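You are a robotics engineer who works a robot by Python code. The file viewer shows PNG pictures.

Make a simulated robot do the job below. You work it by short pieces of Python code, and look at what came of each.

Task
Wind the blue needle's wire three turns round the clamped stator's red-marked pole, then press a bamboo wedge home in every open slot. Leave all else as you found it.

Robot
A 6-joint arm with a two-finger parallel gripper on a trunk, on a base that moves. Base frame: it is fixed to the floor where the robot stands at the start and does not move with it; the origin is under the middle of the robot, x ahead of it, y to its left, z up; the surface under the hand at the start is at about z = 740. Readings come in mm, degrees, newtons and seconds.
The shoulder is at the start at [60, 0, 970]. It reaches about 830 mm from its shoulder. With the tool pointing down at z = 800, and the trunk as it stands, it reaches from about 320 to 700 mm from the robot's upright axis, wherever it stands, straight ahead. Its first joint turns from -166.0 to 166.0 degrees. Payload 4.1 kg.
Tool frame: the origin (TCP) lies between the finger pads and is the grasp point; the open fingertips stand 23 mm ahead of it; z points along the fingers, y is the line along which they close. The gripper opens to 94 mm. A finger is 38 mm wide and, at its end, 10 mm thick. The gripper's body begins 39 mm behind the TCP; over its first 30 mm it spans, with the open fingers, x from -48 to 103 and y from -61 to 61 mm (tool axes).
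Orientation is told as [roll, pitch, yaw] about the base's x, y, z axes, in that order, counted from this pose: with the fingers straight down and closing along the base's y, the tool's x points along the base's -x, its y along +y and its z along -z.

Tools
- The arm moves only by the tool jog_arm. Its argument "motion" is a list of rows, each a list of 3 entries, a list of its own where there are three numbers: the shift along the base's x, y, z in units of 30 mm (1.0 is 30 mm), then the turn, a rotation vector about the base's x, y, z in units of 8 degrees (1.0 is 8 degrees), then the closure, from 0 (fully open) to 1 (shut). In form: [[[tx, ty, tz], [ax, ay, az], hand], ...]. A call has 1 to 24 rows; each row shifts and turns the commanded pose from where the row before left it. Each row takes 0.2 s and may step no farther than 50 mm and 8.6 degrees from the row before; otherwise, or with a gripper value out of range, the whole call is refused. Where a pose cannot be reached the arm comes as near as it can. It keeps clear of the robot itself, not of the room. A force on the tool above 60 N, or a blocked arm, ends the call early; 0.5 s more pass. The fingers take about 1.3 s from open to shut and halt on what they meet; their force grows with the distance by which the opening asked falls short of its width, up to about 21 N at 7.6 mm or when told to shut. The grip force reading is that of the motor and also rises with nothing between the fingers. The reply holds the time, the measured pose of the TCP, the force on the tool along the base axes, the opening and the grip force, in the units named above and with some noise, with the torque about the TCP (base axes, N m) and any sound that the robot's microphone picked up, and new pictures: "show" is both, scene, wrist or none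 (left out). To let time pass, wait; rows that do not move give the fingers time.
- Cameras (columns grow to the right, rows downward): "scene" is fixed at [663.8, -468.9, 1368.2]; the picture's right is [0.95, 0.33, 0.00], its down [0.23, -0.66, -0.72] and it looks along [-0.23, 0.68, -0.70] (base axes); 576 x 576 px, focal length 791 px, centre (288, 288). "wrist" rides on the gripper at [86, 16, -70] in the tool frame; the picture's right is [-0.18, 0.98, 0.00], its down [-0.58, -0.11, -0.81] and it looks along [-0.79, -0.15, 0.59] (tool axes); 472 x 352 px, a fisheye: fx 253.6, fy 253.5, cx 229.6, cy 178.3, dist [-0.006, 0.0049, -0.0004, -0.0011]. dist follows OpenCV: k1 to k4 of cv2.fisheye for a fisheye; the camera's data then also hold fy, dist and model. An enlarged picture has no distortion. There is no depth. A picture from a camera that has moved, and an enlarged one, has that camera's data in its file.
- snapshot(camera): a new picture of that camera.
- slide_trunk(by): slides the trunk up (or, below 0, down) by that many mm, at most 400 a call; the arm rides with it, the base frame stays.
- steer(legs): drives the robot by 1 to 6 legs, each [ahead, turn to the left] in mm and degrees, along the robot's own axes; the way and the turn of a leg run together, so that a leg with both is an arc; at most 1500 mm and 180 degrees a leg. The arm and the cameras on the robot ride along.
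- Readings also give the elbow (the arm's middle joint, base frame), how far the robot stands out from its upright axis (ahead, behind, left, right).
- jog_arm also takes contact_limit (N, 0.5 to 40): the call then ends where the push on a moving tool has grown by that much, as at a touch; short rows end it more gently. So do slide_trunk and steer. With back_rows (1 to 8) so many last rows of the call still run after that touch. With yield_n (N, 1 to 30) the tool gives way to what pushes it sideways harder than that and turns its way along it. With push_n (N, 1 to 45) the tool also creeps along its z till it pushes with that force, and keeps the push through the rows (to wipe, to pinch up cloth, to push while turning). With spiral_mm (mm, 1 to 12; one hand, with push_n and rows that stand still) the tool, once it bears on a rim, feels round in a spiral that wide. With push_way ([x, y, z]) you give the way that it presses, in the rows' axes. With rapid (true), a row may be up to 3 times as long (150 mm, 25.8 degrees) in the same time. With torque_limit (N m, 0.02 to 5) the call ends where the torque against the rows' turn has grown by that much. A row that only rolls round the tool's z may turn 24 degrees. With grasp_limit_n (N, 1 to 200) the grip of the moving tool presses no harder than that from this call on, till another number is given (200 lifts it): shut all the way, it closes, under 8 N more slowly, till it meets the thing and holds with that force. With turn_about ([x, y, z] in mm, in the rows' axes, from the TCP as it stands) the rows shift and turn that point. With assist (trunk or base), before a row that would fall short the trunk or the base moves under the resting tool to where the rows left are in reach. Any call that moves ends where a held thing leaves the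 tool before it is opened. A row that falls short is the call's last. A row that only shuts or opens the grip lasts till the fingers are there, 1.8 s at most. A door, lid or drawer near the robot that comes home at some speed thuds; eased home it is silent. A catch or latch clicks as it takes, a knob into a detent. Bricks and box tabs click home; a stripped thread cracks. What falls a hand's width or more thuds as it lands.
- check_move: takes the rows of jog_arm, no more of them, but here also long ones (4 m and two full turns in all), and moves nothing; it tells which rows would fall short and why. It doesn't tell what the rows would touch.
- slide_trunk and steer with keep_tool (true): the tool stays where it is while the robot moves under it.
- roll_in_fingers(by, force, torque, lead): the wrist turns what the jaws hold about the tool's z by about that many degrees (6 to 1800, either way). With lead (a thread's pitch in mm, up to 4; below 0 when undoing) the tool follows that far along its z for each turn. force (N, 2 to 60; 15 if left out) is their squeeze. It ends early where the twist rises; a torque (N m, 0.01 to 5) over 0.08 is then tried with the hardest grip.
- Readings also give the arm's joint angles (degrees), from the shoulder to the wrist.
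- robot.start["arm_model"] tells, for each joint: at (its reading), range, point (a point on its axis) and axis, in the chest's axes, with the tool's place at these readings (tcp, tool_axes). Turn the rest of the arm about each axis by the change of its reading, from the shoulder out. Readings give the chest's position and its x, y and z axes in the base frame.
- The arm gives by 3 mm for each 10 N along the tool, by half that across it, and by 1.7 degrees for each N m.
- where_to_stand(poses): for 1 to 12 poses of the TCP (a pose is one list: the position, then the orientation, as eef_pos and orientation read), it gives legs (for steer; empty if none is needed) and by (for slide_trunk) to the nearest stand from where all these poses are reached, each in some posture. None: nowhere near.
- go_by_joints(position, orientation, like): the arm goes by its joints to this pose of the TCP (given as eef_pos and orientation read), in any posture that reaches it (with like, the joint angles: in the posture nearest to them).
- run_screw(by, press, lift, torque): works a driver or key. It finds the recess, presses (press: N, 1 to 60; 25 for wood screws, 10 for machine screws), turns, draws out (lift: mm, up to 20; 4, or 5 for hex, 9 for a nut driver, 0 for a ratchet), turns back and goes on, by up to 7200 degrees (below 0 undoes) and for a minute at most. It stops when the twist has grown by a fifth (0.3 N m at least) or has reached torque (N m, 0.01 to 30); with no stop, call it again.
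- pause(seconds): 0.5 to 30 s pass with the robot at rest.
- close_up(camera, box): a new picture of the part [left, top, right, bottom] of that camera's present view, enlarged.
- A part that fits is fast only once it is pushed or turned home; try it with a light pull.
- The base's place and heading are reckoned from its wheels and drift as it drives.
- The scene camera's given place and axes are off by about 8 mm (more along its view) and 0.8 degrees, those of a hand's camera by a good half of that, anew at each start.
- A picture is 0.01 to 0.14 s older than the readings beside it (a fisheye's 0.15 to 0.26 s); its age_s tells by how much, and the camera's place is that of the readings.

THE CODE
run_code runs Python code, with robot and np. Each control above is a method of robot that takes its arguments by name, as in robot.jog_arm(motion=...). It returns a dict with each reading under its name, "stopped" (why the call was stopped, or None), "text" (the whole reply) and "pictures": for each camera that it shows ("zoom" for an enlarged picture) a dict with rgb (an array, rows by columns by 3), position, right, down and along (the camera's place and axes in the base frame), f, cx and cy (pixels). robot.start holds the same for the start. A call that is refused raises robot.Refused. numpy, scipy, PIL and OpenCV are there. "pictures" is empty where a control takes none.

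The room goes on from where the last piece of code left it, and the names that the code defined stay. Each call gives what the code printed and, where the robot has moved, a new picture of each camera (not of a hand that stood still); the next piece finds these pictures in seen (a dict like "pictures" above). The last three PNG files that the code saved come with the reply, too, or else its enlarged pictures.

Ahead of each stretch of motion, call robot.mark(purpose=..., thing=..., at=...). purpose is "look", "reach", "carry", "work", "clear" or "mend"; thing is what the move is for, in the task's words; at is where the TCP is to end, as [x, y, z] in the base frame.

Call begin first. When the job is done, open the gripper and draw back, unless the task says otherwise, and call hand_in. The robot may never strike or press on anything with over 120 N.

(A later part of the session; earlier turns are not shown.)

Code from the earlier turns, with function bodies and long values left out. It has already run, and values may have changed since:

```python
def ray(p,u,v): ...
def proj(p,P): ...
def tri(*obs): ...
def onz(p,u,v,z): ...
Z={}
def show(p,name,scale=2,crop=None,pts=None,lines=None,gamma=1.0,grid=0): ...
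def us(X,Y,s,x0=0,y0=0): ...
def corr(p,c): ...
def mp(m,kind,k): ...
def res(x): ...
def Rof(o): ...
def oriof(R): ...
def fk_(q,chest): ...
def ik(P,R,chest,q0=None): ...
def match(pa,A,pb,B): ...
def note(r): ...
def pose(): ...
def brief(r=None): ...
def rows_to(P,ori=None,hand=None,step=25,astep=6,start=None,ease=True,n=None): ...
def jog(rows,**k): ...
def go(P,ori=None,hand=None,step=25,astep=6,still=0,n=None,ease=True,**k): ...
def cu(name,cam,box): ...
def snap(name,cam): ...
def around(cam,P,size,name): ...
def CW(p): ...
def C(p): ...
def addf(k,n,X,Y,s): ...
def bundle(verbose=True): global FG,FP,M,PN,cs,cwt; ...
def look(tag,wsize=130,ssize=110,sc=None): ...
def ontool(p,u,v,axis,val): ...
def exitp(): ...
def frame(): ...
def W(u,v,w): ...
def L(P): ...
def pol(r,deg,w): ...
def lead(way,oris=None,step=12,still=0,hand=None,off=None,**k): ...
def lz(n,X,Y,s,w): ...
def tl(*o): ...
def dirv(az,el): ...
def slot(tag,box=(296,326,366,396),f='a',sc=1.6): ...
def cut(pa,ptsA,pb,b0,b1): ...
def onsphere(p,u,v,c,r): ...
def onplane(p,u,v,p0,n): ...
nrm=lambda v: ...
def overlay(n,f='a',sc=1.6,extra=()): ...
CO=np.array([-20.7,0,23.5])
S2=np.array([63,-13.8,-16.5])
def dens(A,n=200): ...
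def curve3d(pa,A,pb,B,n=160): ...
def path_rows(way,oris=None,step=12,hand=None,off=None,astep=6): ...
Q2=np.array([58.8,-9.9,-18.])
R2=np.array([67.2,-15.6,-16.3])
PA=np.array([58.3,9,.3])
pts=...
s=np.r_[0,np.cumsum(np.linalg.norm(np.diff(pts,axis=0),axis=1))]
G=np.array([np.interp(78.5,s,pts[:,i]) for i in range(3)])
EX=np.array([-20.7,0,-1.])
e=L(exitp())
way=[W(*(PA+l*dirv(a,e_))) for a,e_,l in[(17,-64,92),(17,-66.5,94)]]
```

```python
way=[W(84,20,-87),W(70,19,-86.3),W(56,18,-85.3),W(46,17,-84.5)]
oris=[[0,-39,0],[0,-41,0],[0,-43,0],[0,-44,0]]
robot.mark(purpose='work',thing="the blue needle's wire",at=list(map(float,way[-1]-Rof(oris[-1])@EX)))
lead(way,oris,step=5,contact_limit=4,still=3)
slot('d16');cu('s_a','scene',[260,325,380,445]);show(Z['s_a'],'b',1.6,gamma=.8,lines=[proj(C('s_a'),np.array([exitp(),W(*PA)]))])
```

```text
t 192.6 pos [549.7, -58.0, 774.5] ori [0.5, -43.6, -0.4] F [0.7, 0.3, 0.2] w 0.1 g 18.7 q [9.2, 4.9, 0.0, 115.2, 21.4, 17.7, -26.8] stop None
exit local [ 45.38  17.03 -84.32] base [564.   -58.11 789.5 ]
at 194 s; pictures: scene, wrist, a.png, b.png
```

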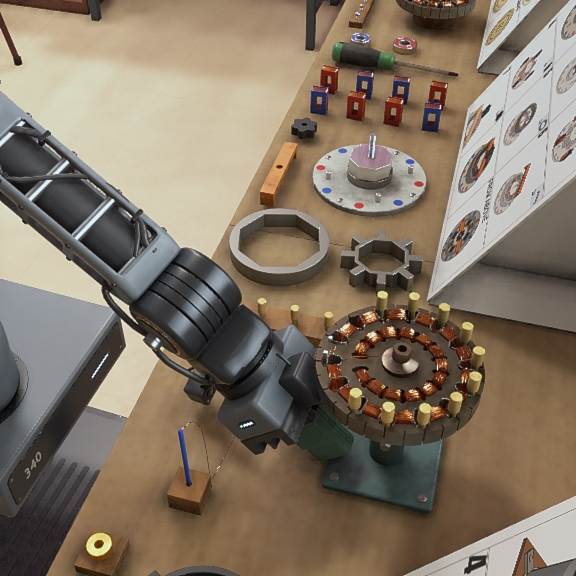

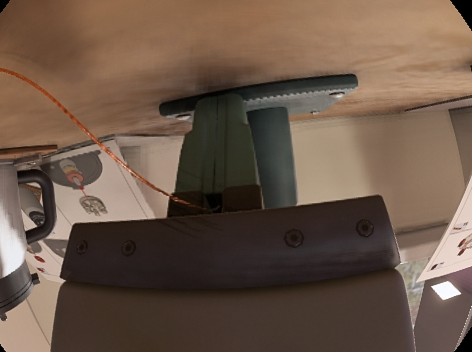

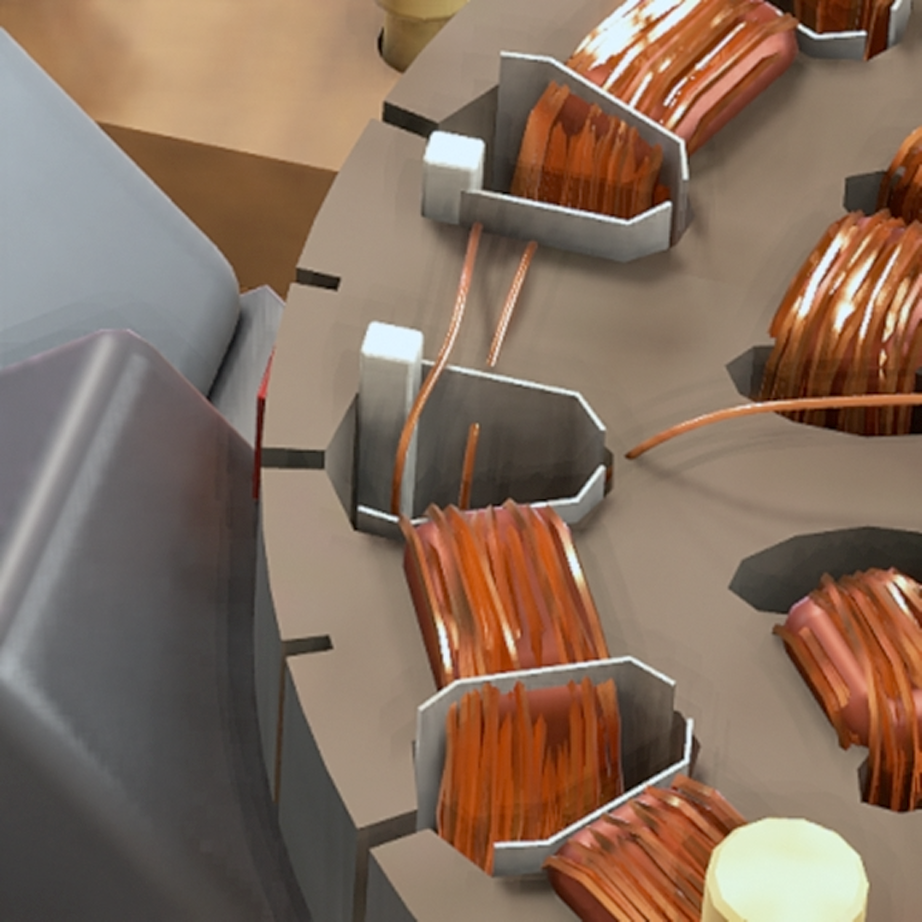

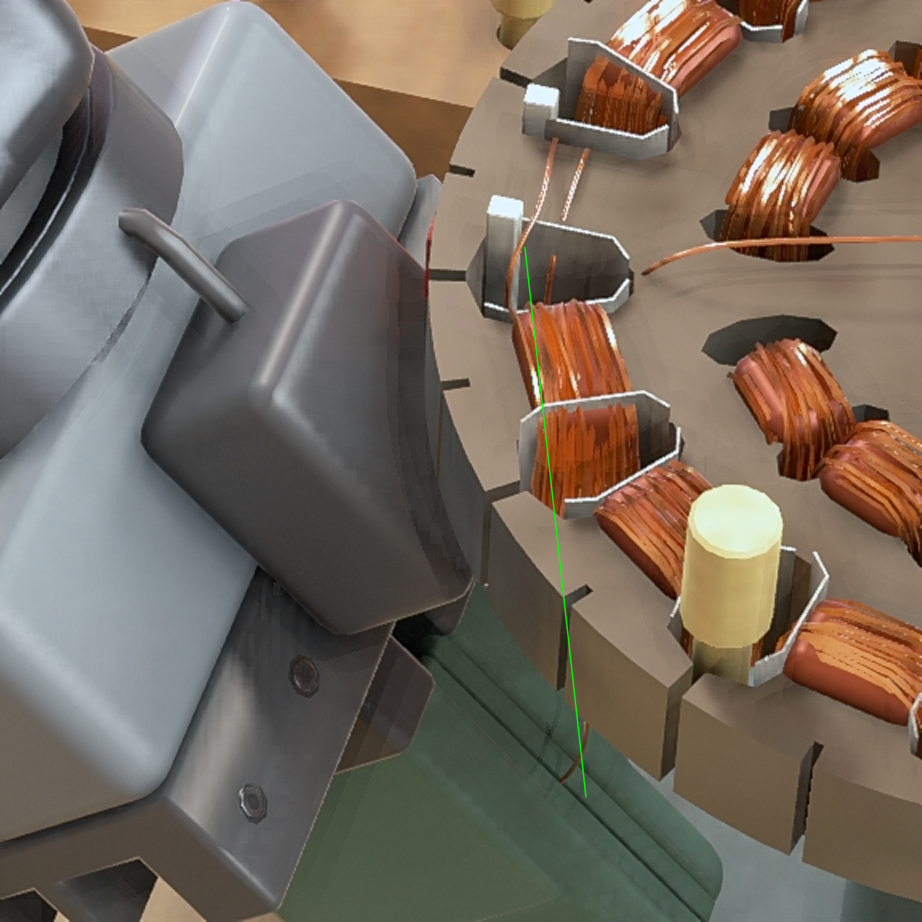

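```python
Q1=np.array([57.5,7.3,-16.3]);Lf=80
way=[W(45.5,0,-84.3),W(45.5,-18,-84)]+[W(*(Q1+Lf*nrm(d))) for d in[(-12,-40,-67),(-10,-55,-57),(-8,-68,-41),(-7,-76,-24),(-6,-79,-12)]]
oris=[[0,-44,0],[0,-44,0],[0,-45,0],[0,-47,0],[0,-48,0],[0,-47,0],[0,-45,0]]
robot.mark(purpose='work',thing="the blue needle's wire",at=list(map(float,way[-1]-Rof(oris[-1])@EX)))
lead(way,oris,step=6,contact_limit=6,still=3)
print(np.linalg.norm(L(exitp())-Q1))
slot('d17');around('wrist',W(58,-5,-18),80,'w_a');show(Z['w_a'],'b',2,gamma=.7)
```

```text
t 199.8 pos [537.4, 28.4, 830.1] ori [-0.4, -45.2, 0.0] F [-0.5, -6.0, 0.1] w 0.1 g 18.0 q [-4.8, -1.7, 0.0, 113.4, -9.3, 23.6, 11.8] stop None
exit local [ 52.43 -70.13 -28.33] base [551.28  28.41 845.49]
78.521617514733
at 203 s; pictures: scene, wrist, a.png, b.png
```

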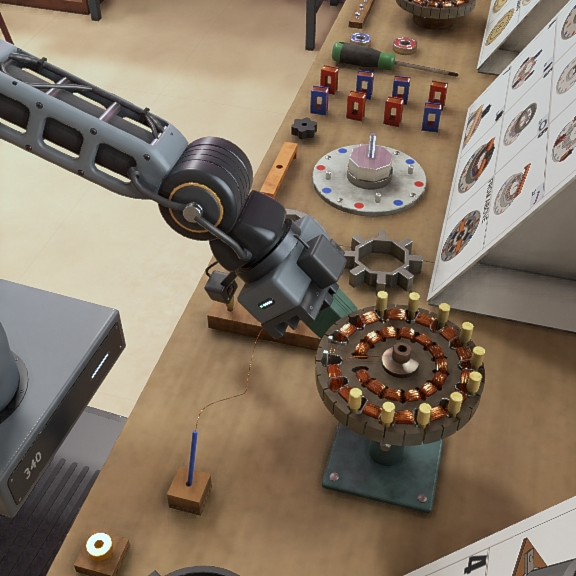

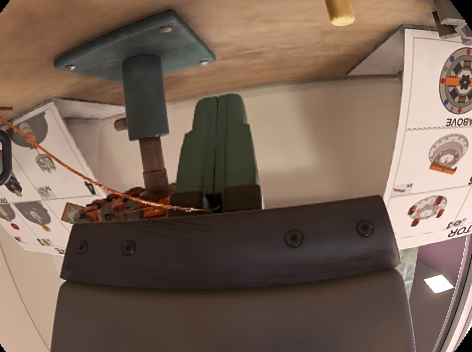

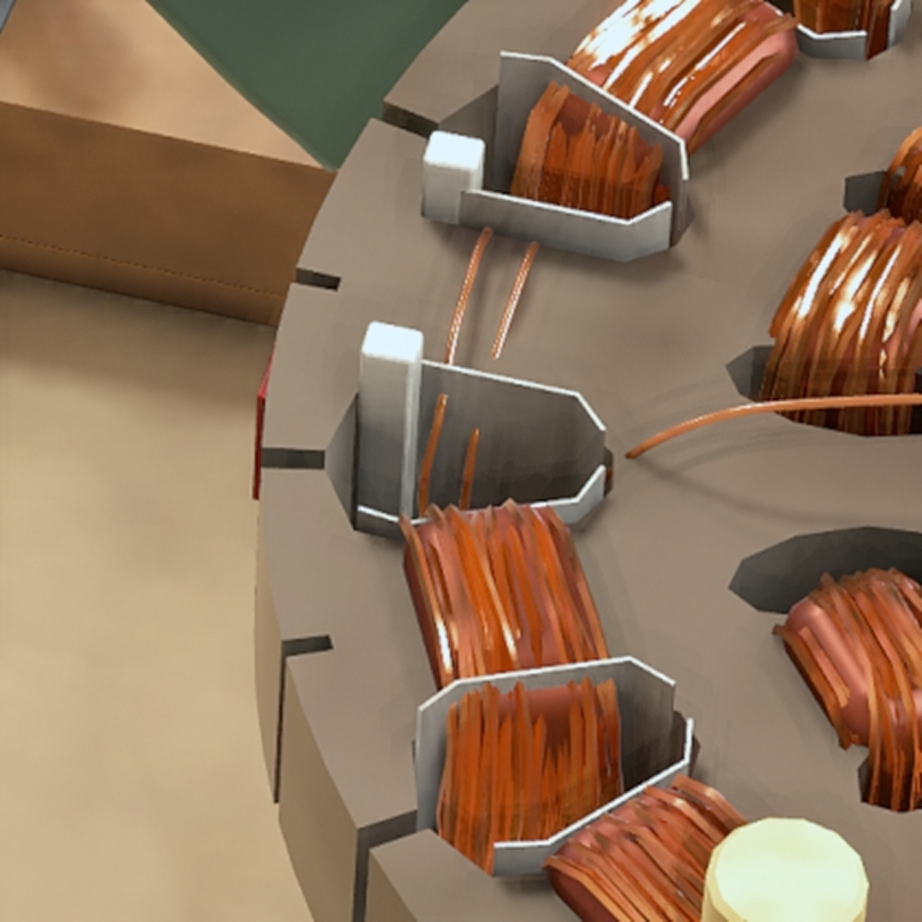

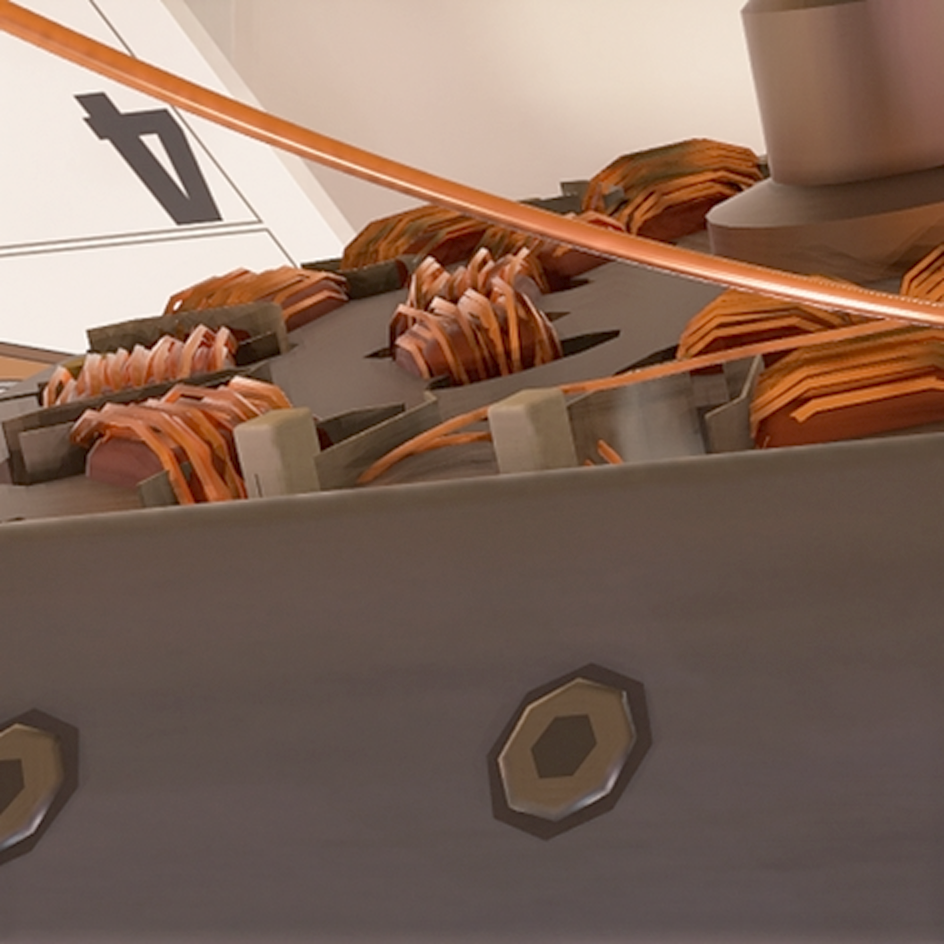

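```python
Lt=78.2
way=[W(*(Q1+Lt*dirv(a,e))) for a,e in[(-94,-3),(-91,2),(-85,5),(-77,5)]]
robot.mark(purpose='work',thing="the blue needle's wire",at=list(map(float,way[-1]-Rof([0,-45,0])@EX)))
lead(way,oris=[[0,-45,0]]*4,step=4,contact_limit=6,still=3)
print(np.linalg.norm(L(exitp())-Q1))
around('wrist',W(58,-12,-18),70,'w_a');show(Z['w_a'],'b',2,gamma=.7)
cu('s_b','scene',[275,280,385,390]);overlay('s_b',extra=[[exitp(),W(*Q2)]])
```

```text
t 206.3 pos [515.4, 24.3, 848.5] ori [0.5, -44.9, -0.1] F [1.5, -3.8, -1.1] w 0.1 g 18.1 q [-4.1, -6.6, 0.0, 115.0, -5.6, 26.7, 8.0] stop None
exit local [ 74.57 -67.43 -10.  ] base [529.36  24.27 863.82]
76.91035457524526
at 206 s; pictures: scene, wrist, b.png, a.png
```

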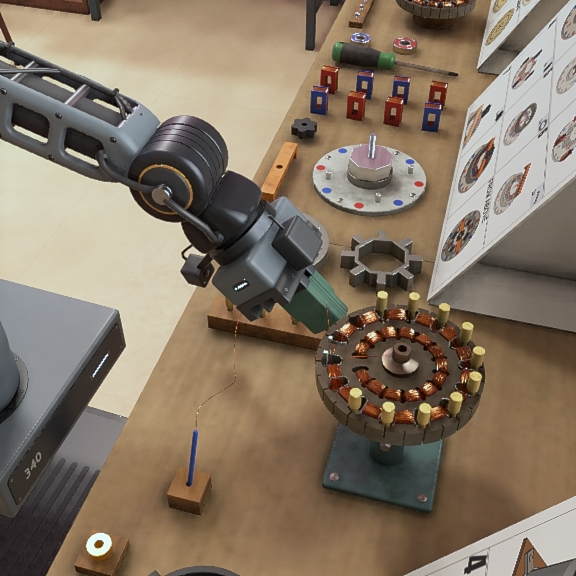

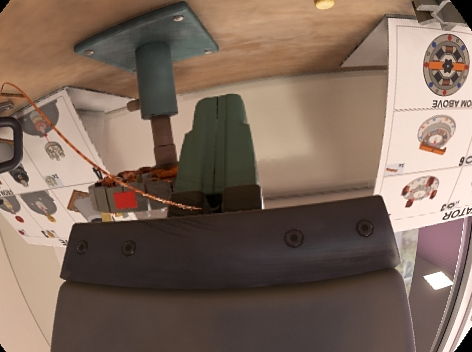

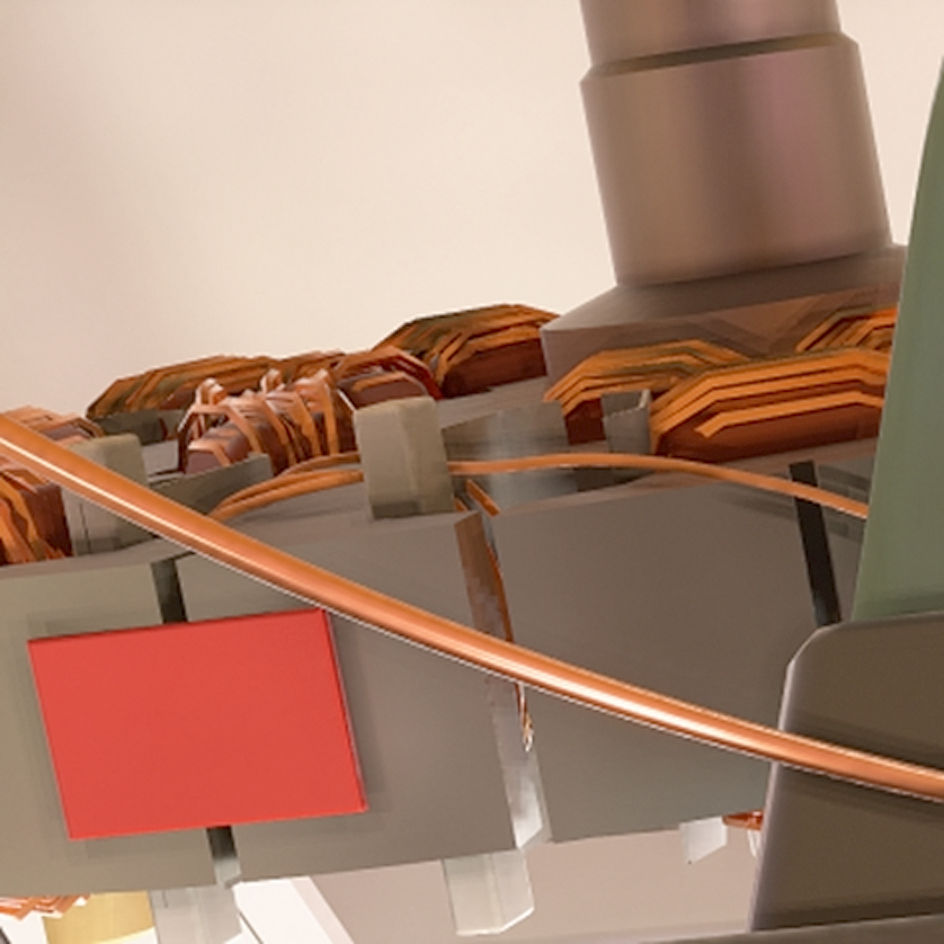

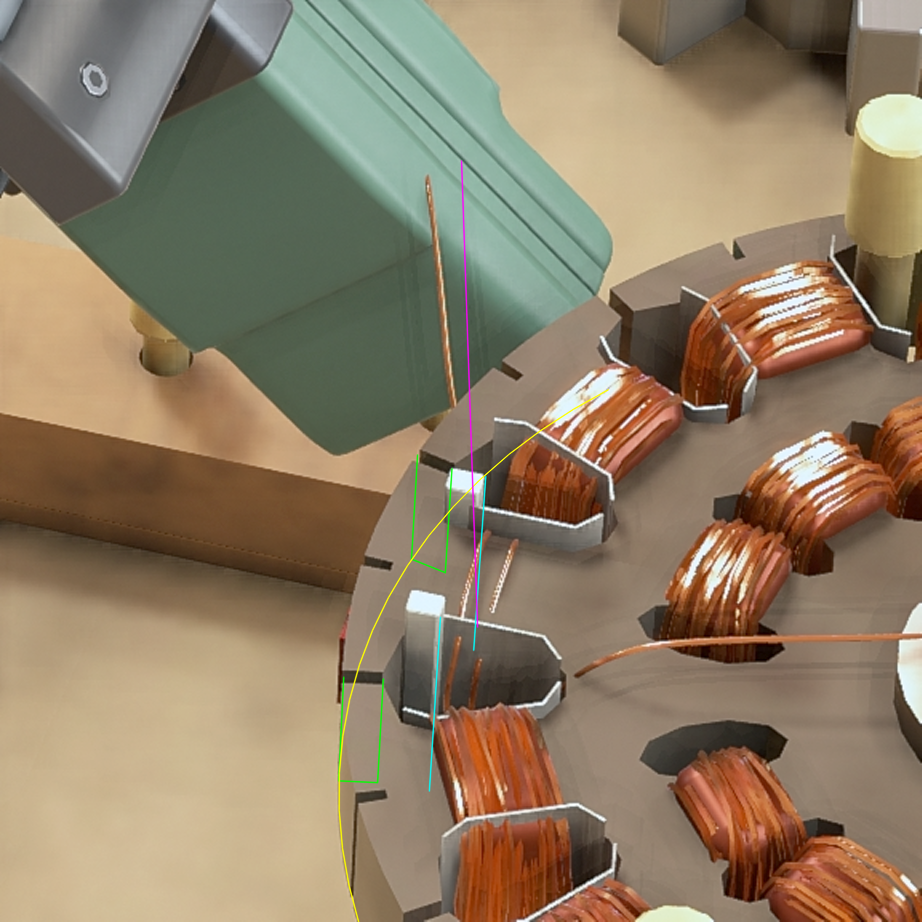

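```python
EX=np.array([-20,0,-2.]);Lf=np.linalg.norm(L(exitp())-Q2)-.7;L2=Lf-np.linalg.norm(R2-Q2);print(Lf,L2)
way=[W(*(Q2+(Lf+dl)*dirv(a,e))) for a,e,dl in[(-64,9,0),(-53,11,-.3),(-42,14,-.6)]]+[W(*(R2+(L2+dl)*dirv(a,e))) for a,e,dl in[(-28,20,-.8),(-14,27,-1),(-8,36,-1),(-12,45,-.5)]]
robot.mark(purpose='work',thing="the blue needle's wire",at=list(map(float,way[-1]-Rof([0,-45,0])@EX)))
lead(way,oris=[[0,-45,0]]*7,step=5,contact_limit=6,still=3)
print(np.linalg.norm(L(exitp())-R2))
cu('s_b','scene',[270,290,370,390]);overlay('s_b',extra=[[exitp(),W(*R2)]]);show(Z['s_b'],'b',1.6,gamma=.8)
around('wrist',W(60,-5,-14),90,'w_a');show(Z['w_a'],'c',2,gamma=.7)
```

```text
59.9056241281843 49.61290825723945
t 210.7 pos [493.5, -19.4, 876.3] ori [-0.2, -45.1, 0.4] F [0.9, 0.3, -1.1] w 0.1 g 18.2 q [3.7, -11.5, 0.0, 115.1, 5.2, 31.5, -7.3] stop None
exit local [100.52 -25.46  18.05] base [506.2  -19.3  891.88]
48.8639725872424
at 211 s; pictures: scene, wrist, a.png, b.png, c.png
```

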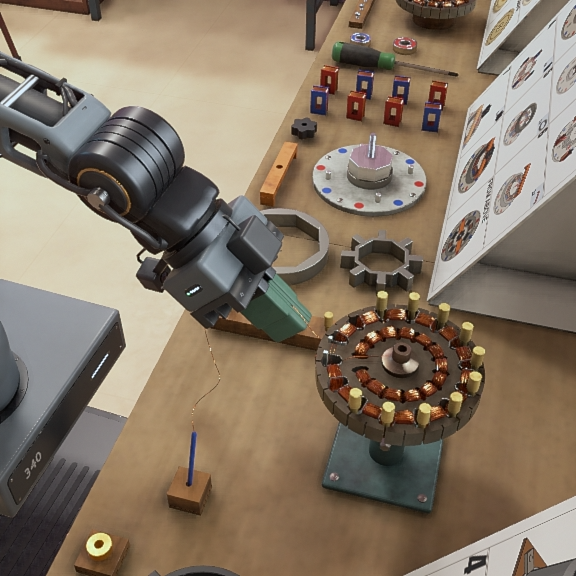

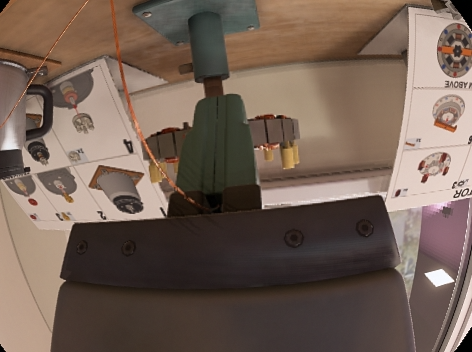

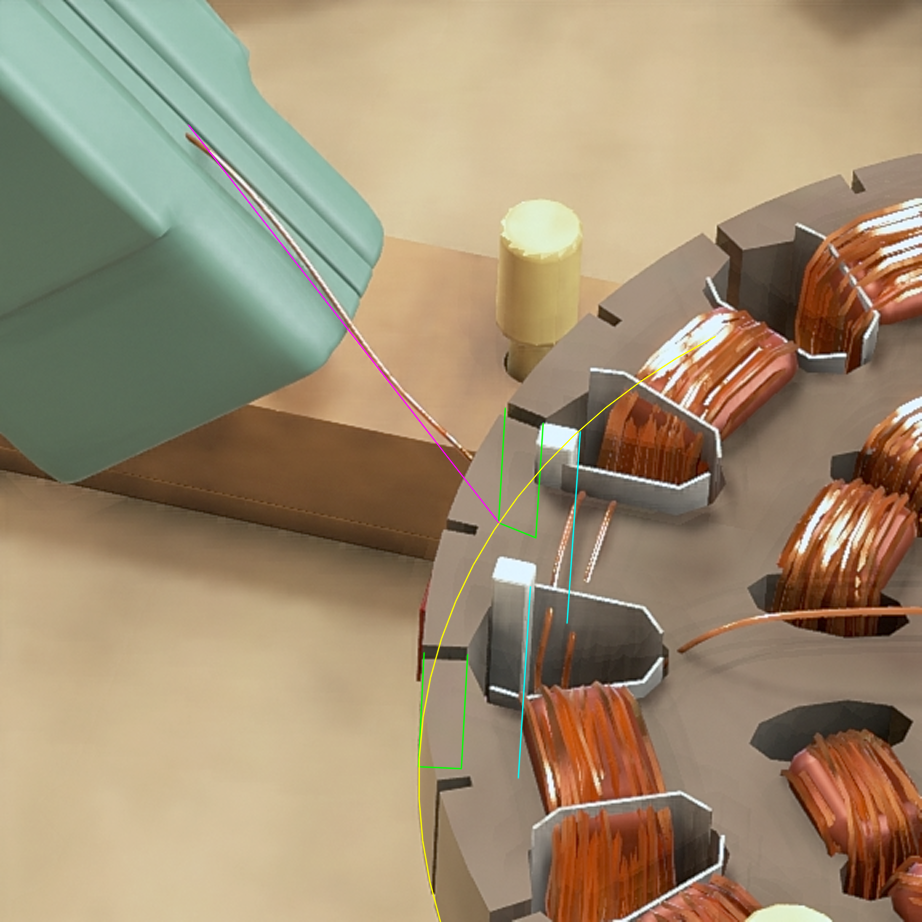

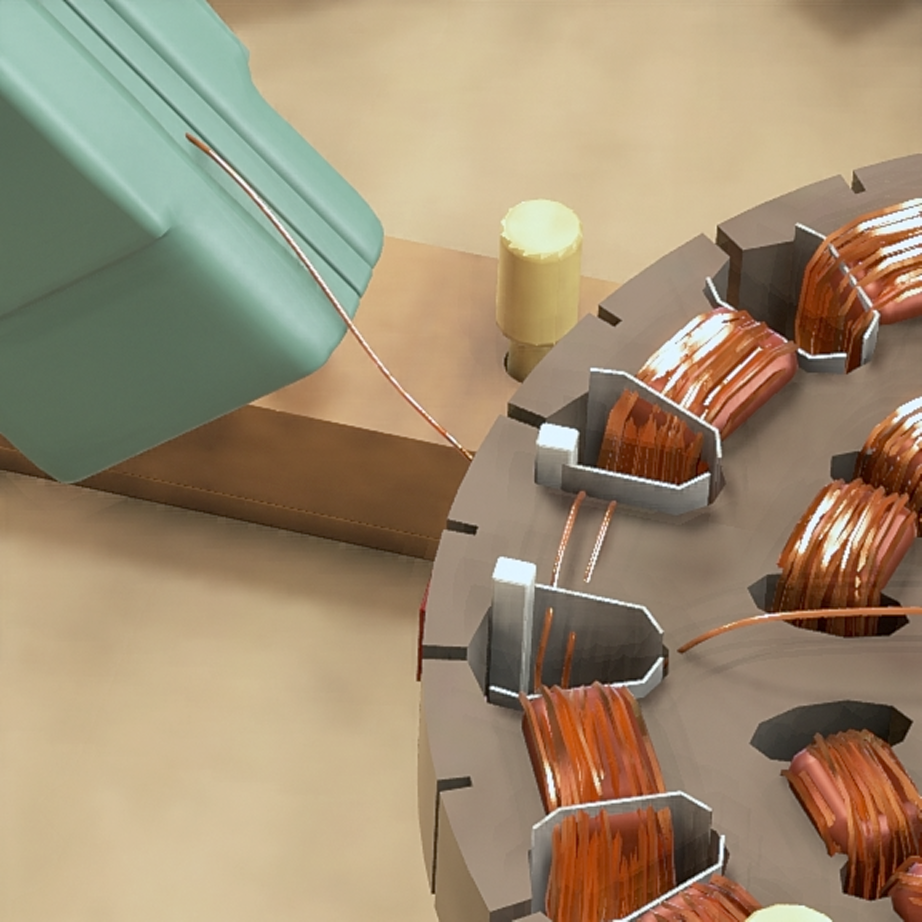

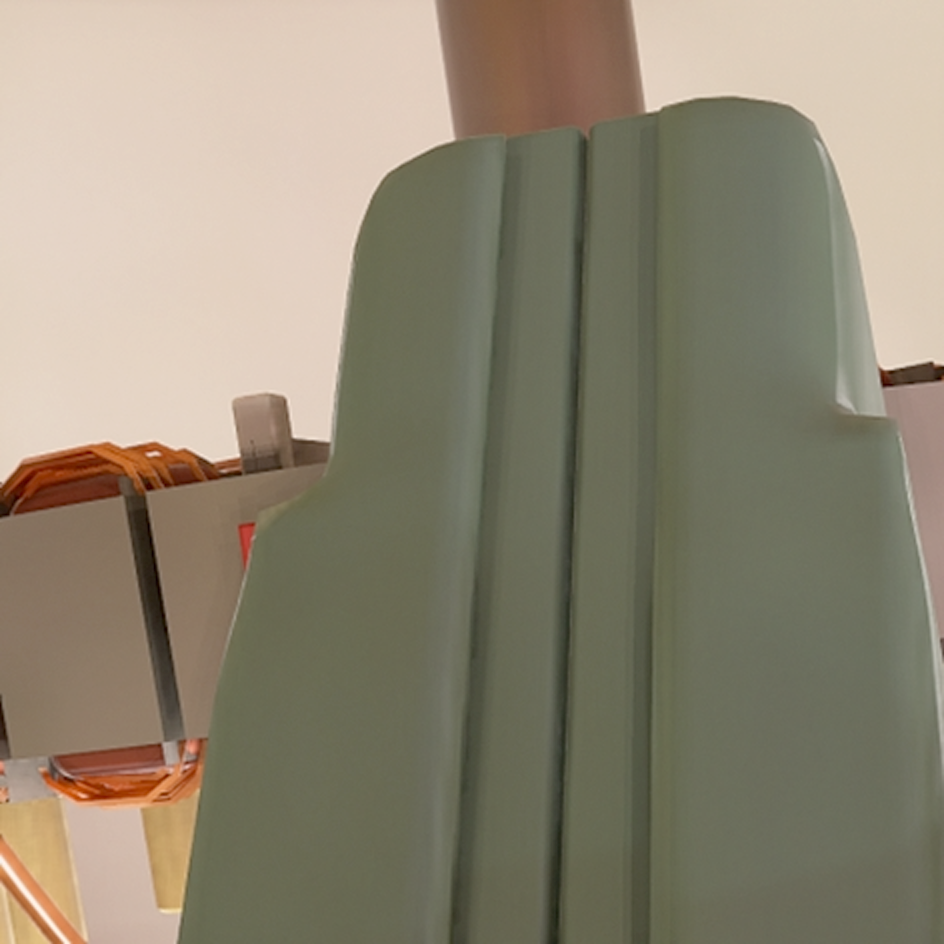

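```python
EX=CO.copy();print(L(exitp()),np.linalg.norm(L(exitp())-S2))
way=[W(78,-19,7.5),W(71,-16,13),W(63,-13.5,17),W(56,-11,19.5),W(53,-9,22)]
oris=[[0,-40,0],[0,-34,0],[0,-29,0],[0,-25,0],[0,-25,0]]
robot.mark(purpose='work',thing="the blue needle's wire",at=list(map(float,way[-1]-Rof(oris[-1])@EX)))
lead(way,oris,step=3,contact_limit=6,still=3)
cu('s_b','scene',[285,290,375,380]);show(Z['s_b'],'a',1.6,gamma=.8)
around('wrist',W(62,-10,-5),70,'w_a');show(Z['w_a'],'b',2,gamma=.7)
```

```text
[ 82.   -24.29   0.55] 27.60015377102557
t 214.5 pos [525.1, -33.9, 906.4] ori [-0.4, -24.6, 0.3] F [-0.8, 0.5, -3.3] w 0.1 g 18.7 q [4.7, 3.4, 0.0, 88.4, 1.9, 63.6, -5.3] stop stopped in row 17: the force on the tool changed by as much as was asked; the commanded pose now lies on the row's line, as far along as the tool got
exit local [54.07 -7.78 19.83] base [553.7  -33.91 893.65]
at 214 s; pictures: scene, wrist, a.png, b.png
```

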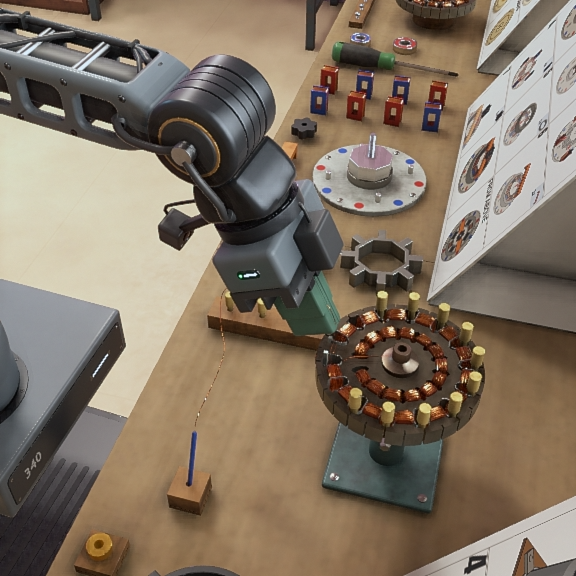

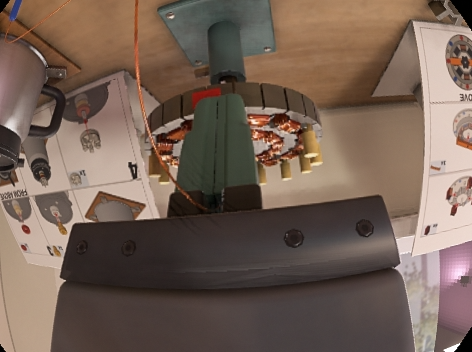

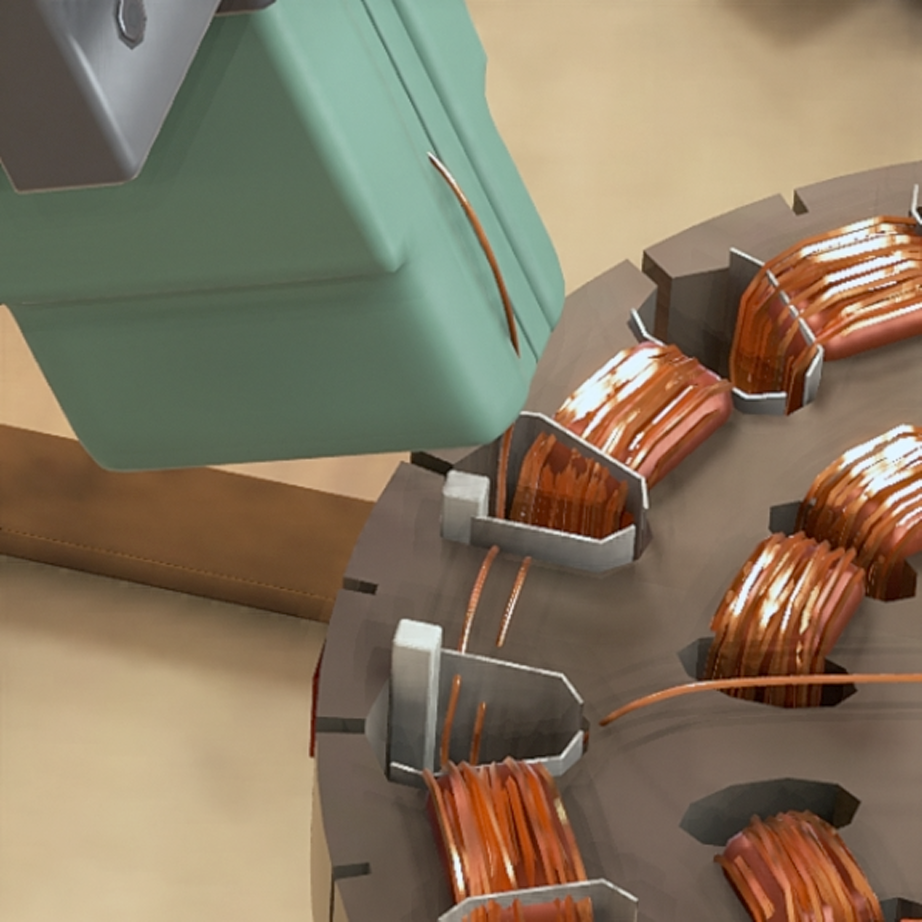

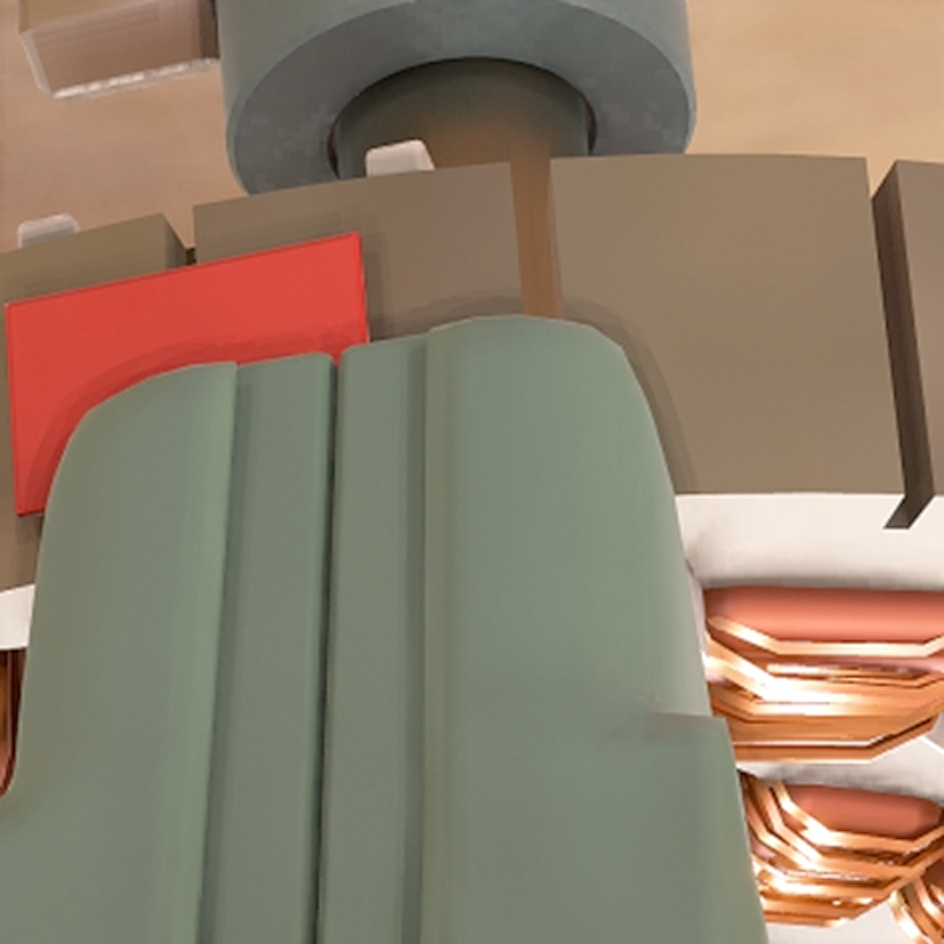

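```python
U=np.array([57.3,-7,.3]);Lc=np.linalg.norm(L(exitp())-U)+.3;print(Lc)
EX=np.array([-20,0,-2.]);Le=Lc+25.3
c1=U+Lc*nrm((-2,8,18));e1=W(*c1)+Rof([0,-25,0])@(EX-CO)
c2=U+Lc*nrm((4,11,16));e2=W(*c2)+Rof([0,-28,0])@(EX-CO)
way=[e1,e2,W(*(U+(Le-.7)*dirv(38,45))),W(*(U+(Le-.3)*dirv(38,28))),W(*(U+Le*dirv(40,12))),W(*(U+Le*dirv(42,0)))]
oris=[[0,-25,0],[0,-28,0]]+[[0,-30,0]]*4
for w_,o_ in zip(way,oris):print(L(w_),L(w_+Rof(o_)@(CO-EX)))
robot.mark(purpose='work',thing="the blue needle's wire",at=list(map(float,way[-1]-Rof(oris[-1])@EX)))
lead(way,oris,step=4,contact_limit=6,still=3)
print(np.linalg.norm(L(exitp())-U))
cu('s_b','scene',[280,315,370,405]);show(Z['s_b'],'a',1.6,gamma=.8)
around('wrist',W(62,-2,-5),80,'w_a');show(Z['w_a'],'b',2,gamma=.7)
```

```text
20.106882563186815
[66.66  0.38 41.39] [55.27  1.12 18.58]
[73.92  3.34 38.71] [61.36  4.16 16.53]
[82.21 12.46 31.91] [68.88 13.33 10.18]
[88.68 17.52 21.48] [75.36 18.39 -0.26]
[91.32 21.55  9.74] [ 78.    22.42 -11.99]
[91.04 23.38  0.3 ] [ 77.72  24.25 -21.43]
t 216.8 pos [512.7, -51.8, 896.5] ori [0.4, -29.7, 0.0] F [-0.2, 1.3, -0.5] w 0.1 g 18.3 q [8.1, -1.2, 0.0, 96.4, 5.2, 55.3, -10.1] stop stopped in row 9: the force on the tool changed by as much as was asked; the commanded pose now lies on the row's line, as far along as the tool got
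exit local [79.81  8.47 34.32] base [529.08 -51.81 908.15]
43.630163837145666
at 217 s; pictures: scene, wrist, a.png, b.png
```

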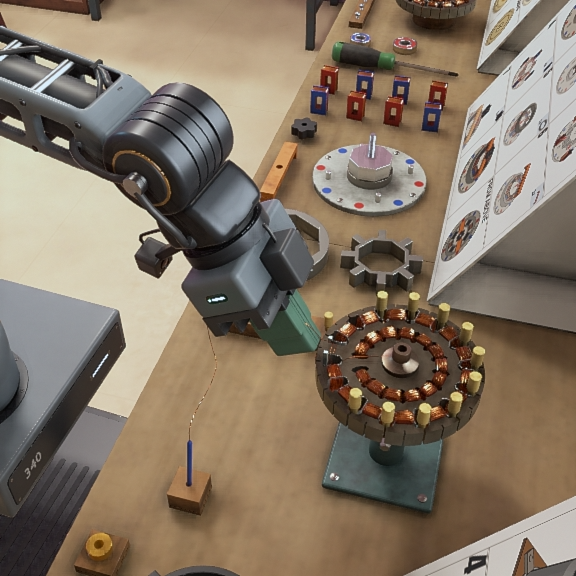

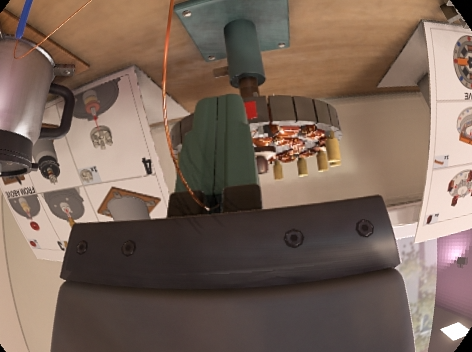

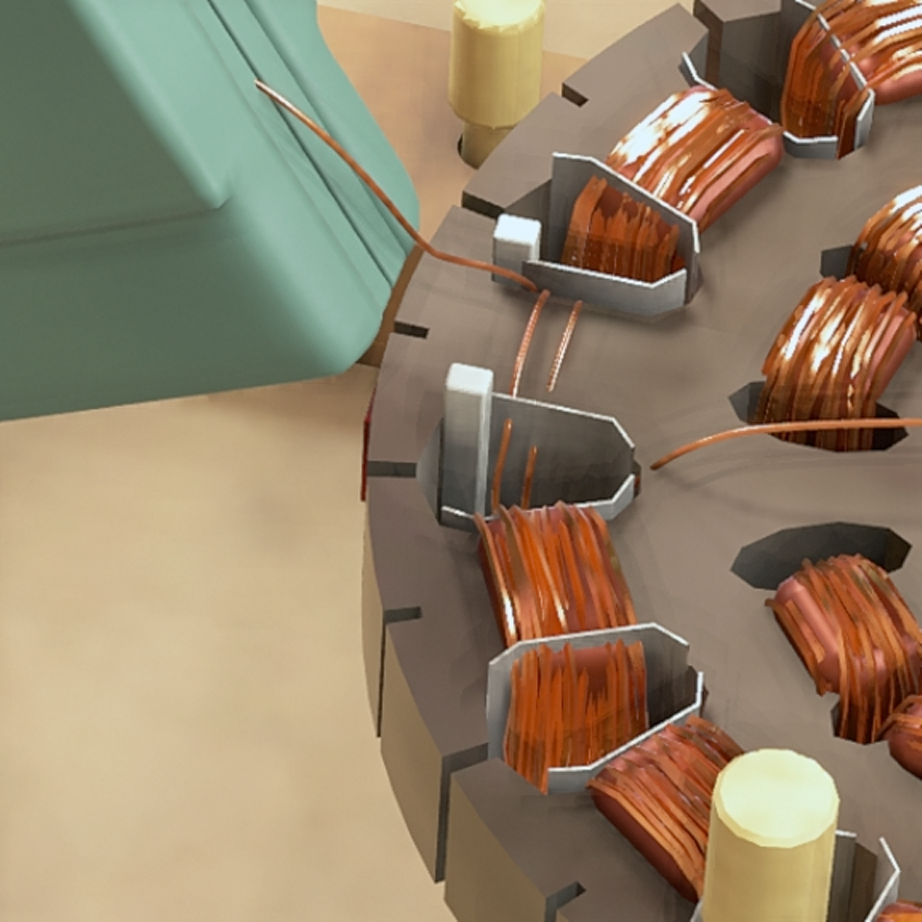

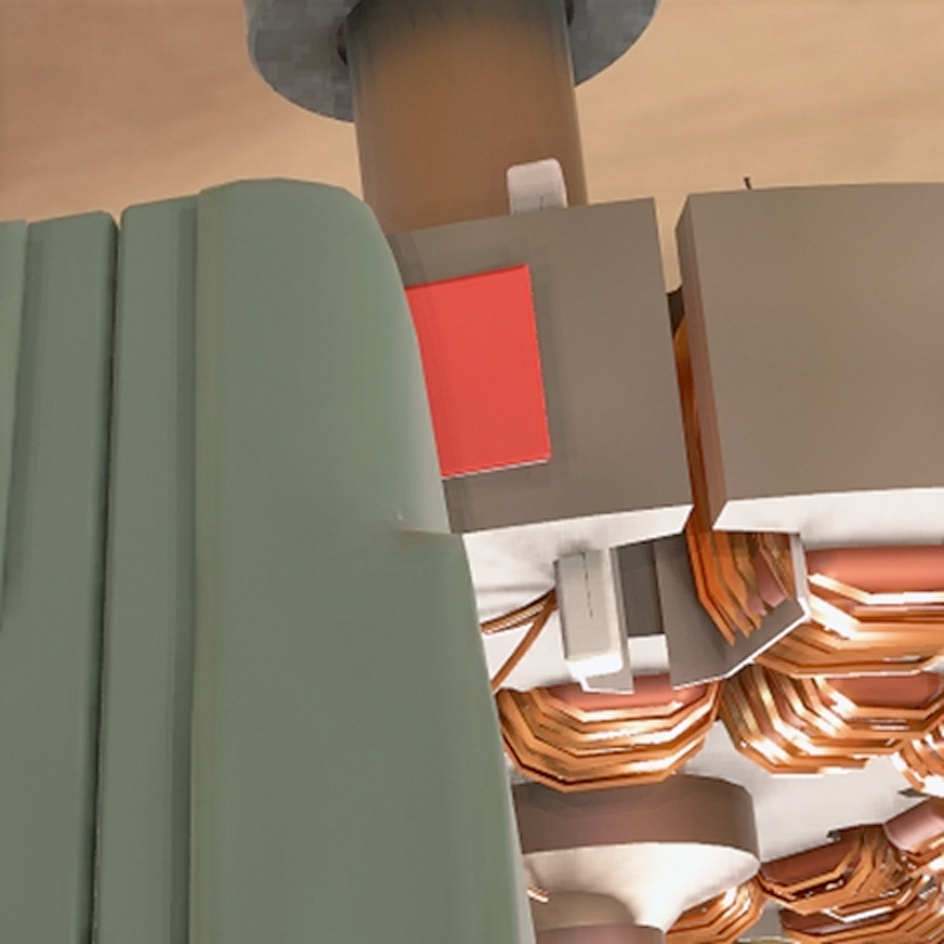

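```python
Le=43.8;RM=np.array([69,4.5,.3]);L3=Le-np.linalg.norm(RM-U)
way=[W(*(U+Le*dirv(38,38))),W(*(U+Le*dirv(40,22))),W(*(U+Le*dirv(43,6))),W(*(RM+(L3-.3)*dirv(43,-15))),W(*(RM+(L3-.5)*dirv(42,-38))),W(*(RM+(L3-.7)*dirv(40,-55)))]
oris=[[0,-30,0]]*3+[[0,-33,0],[0,-40,0],[0,-46,0]]
for w_,o_ in zip(way,oris):print(L(w_),L(w_+Rof(o_)@(CO-EX)))
robot.mark(purpose='work',thing="the blue needle's wire",at=list(map(float,way[-1]-Rof(oris[-1])@EX)))
lead(way,oris,step=4,contact_limit=7,still=3)
cu('s_b','scene',[280,320,370,410]);show(Z['s_b'],'a',1.6,gamma=.8)
around('wrist',W(62,-2,-5),90,'w_a');show(Z['w_a'],'b',2,gamma=.7)
```

```text
[84.5  14.25 27.27] [71.17 15.12  5.53]
[88.41 19.1  16.71] [75.08 19.98 -5.03]
[89.16 22.71  4.88] [ 75.83  23.58 -16.86]
[88.14 22.35 -6.71] [ 73.7   23.29 -27.72]
[ 84.75  18.68 -16.26] [ 67.86  19.79 -35.34]
[ 80.73  14.34 -21.57] [ 61.94  15.57 -38.78]
t 221.2 pos [516.2, -57.5, 838.3] ori [-0.4, -46.0, -0.3] F [-0.6, -0.5, -0.1] w 0.1 g 18.6 q [9.7, -5.6, 0.0, 116.4, 15.9, 24.4, -21.1] stop None
exit local [ 80.61  14.17 -19.75] base [528.65 -57.55 854.08]
at 221 s; pictures: scene, wrist, a.png, b.png
```

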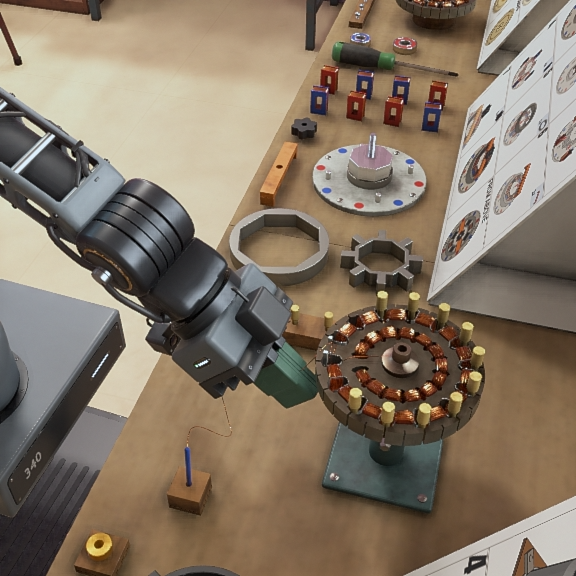

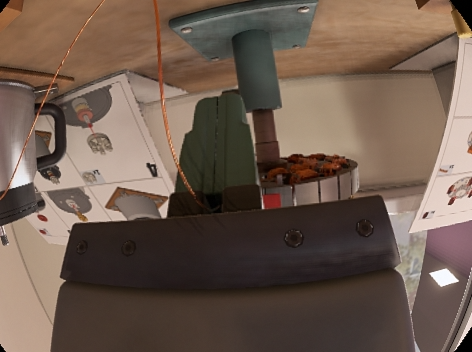

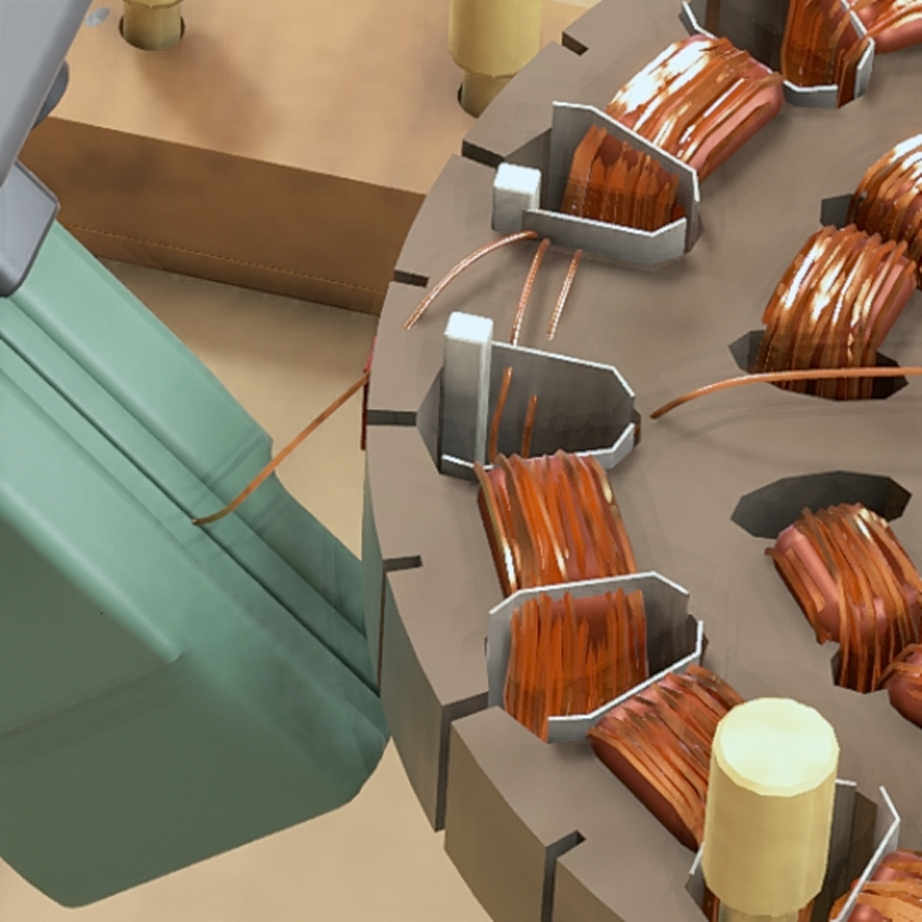

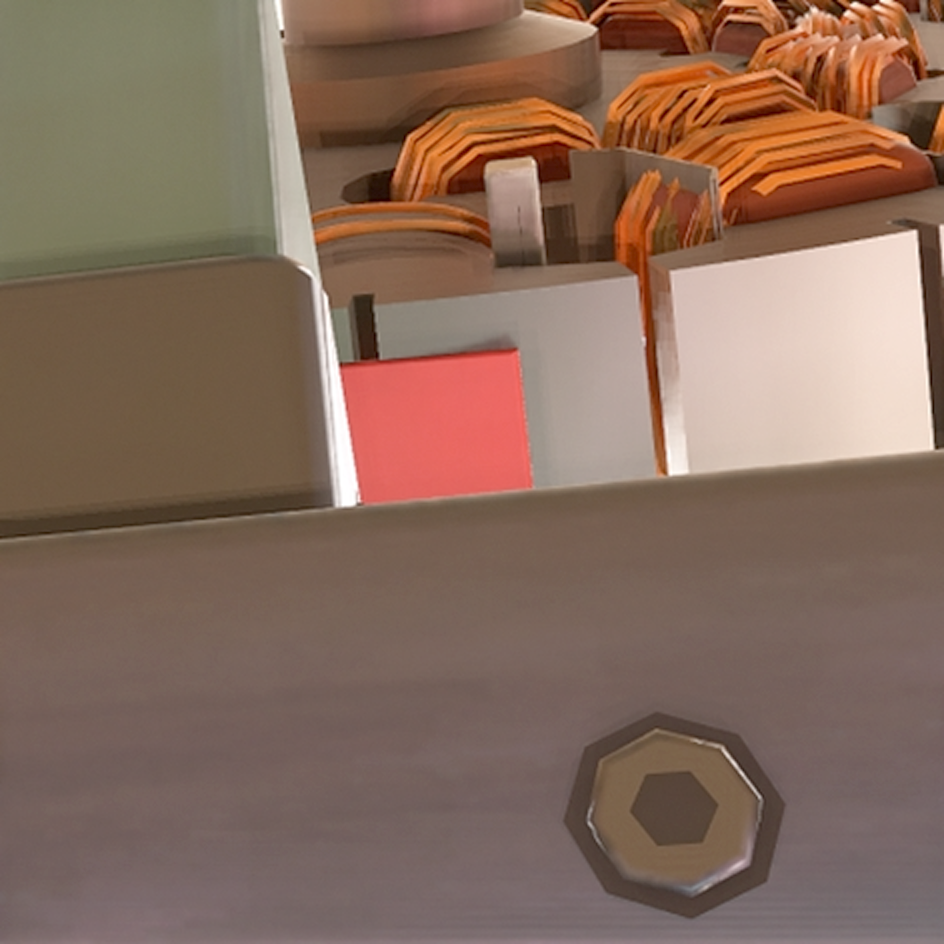

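```python
print(pose())
slot('r0')
snap('s_r0','scene'); show(Z['s_r0'],'b.png',2)
snap('w_r0','wrist'); show(Z['w_r0'],'c.png',2)
```

```text
(array([516.2, -57.5, 838.3]), array([[-0.69,  0.01,  0.72],
       [ 0.  ,  1.  , -0.01],
       [-0.72, -0.  , -0.69]]))
at 221 s; pictures: a.png, b.png.png, c.png.png
```

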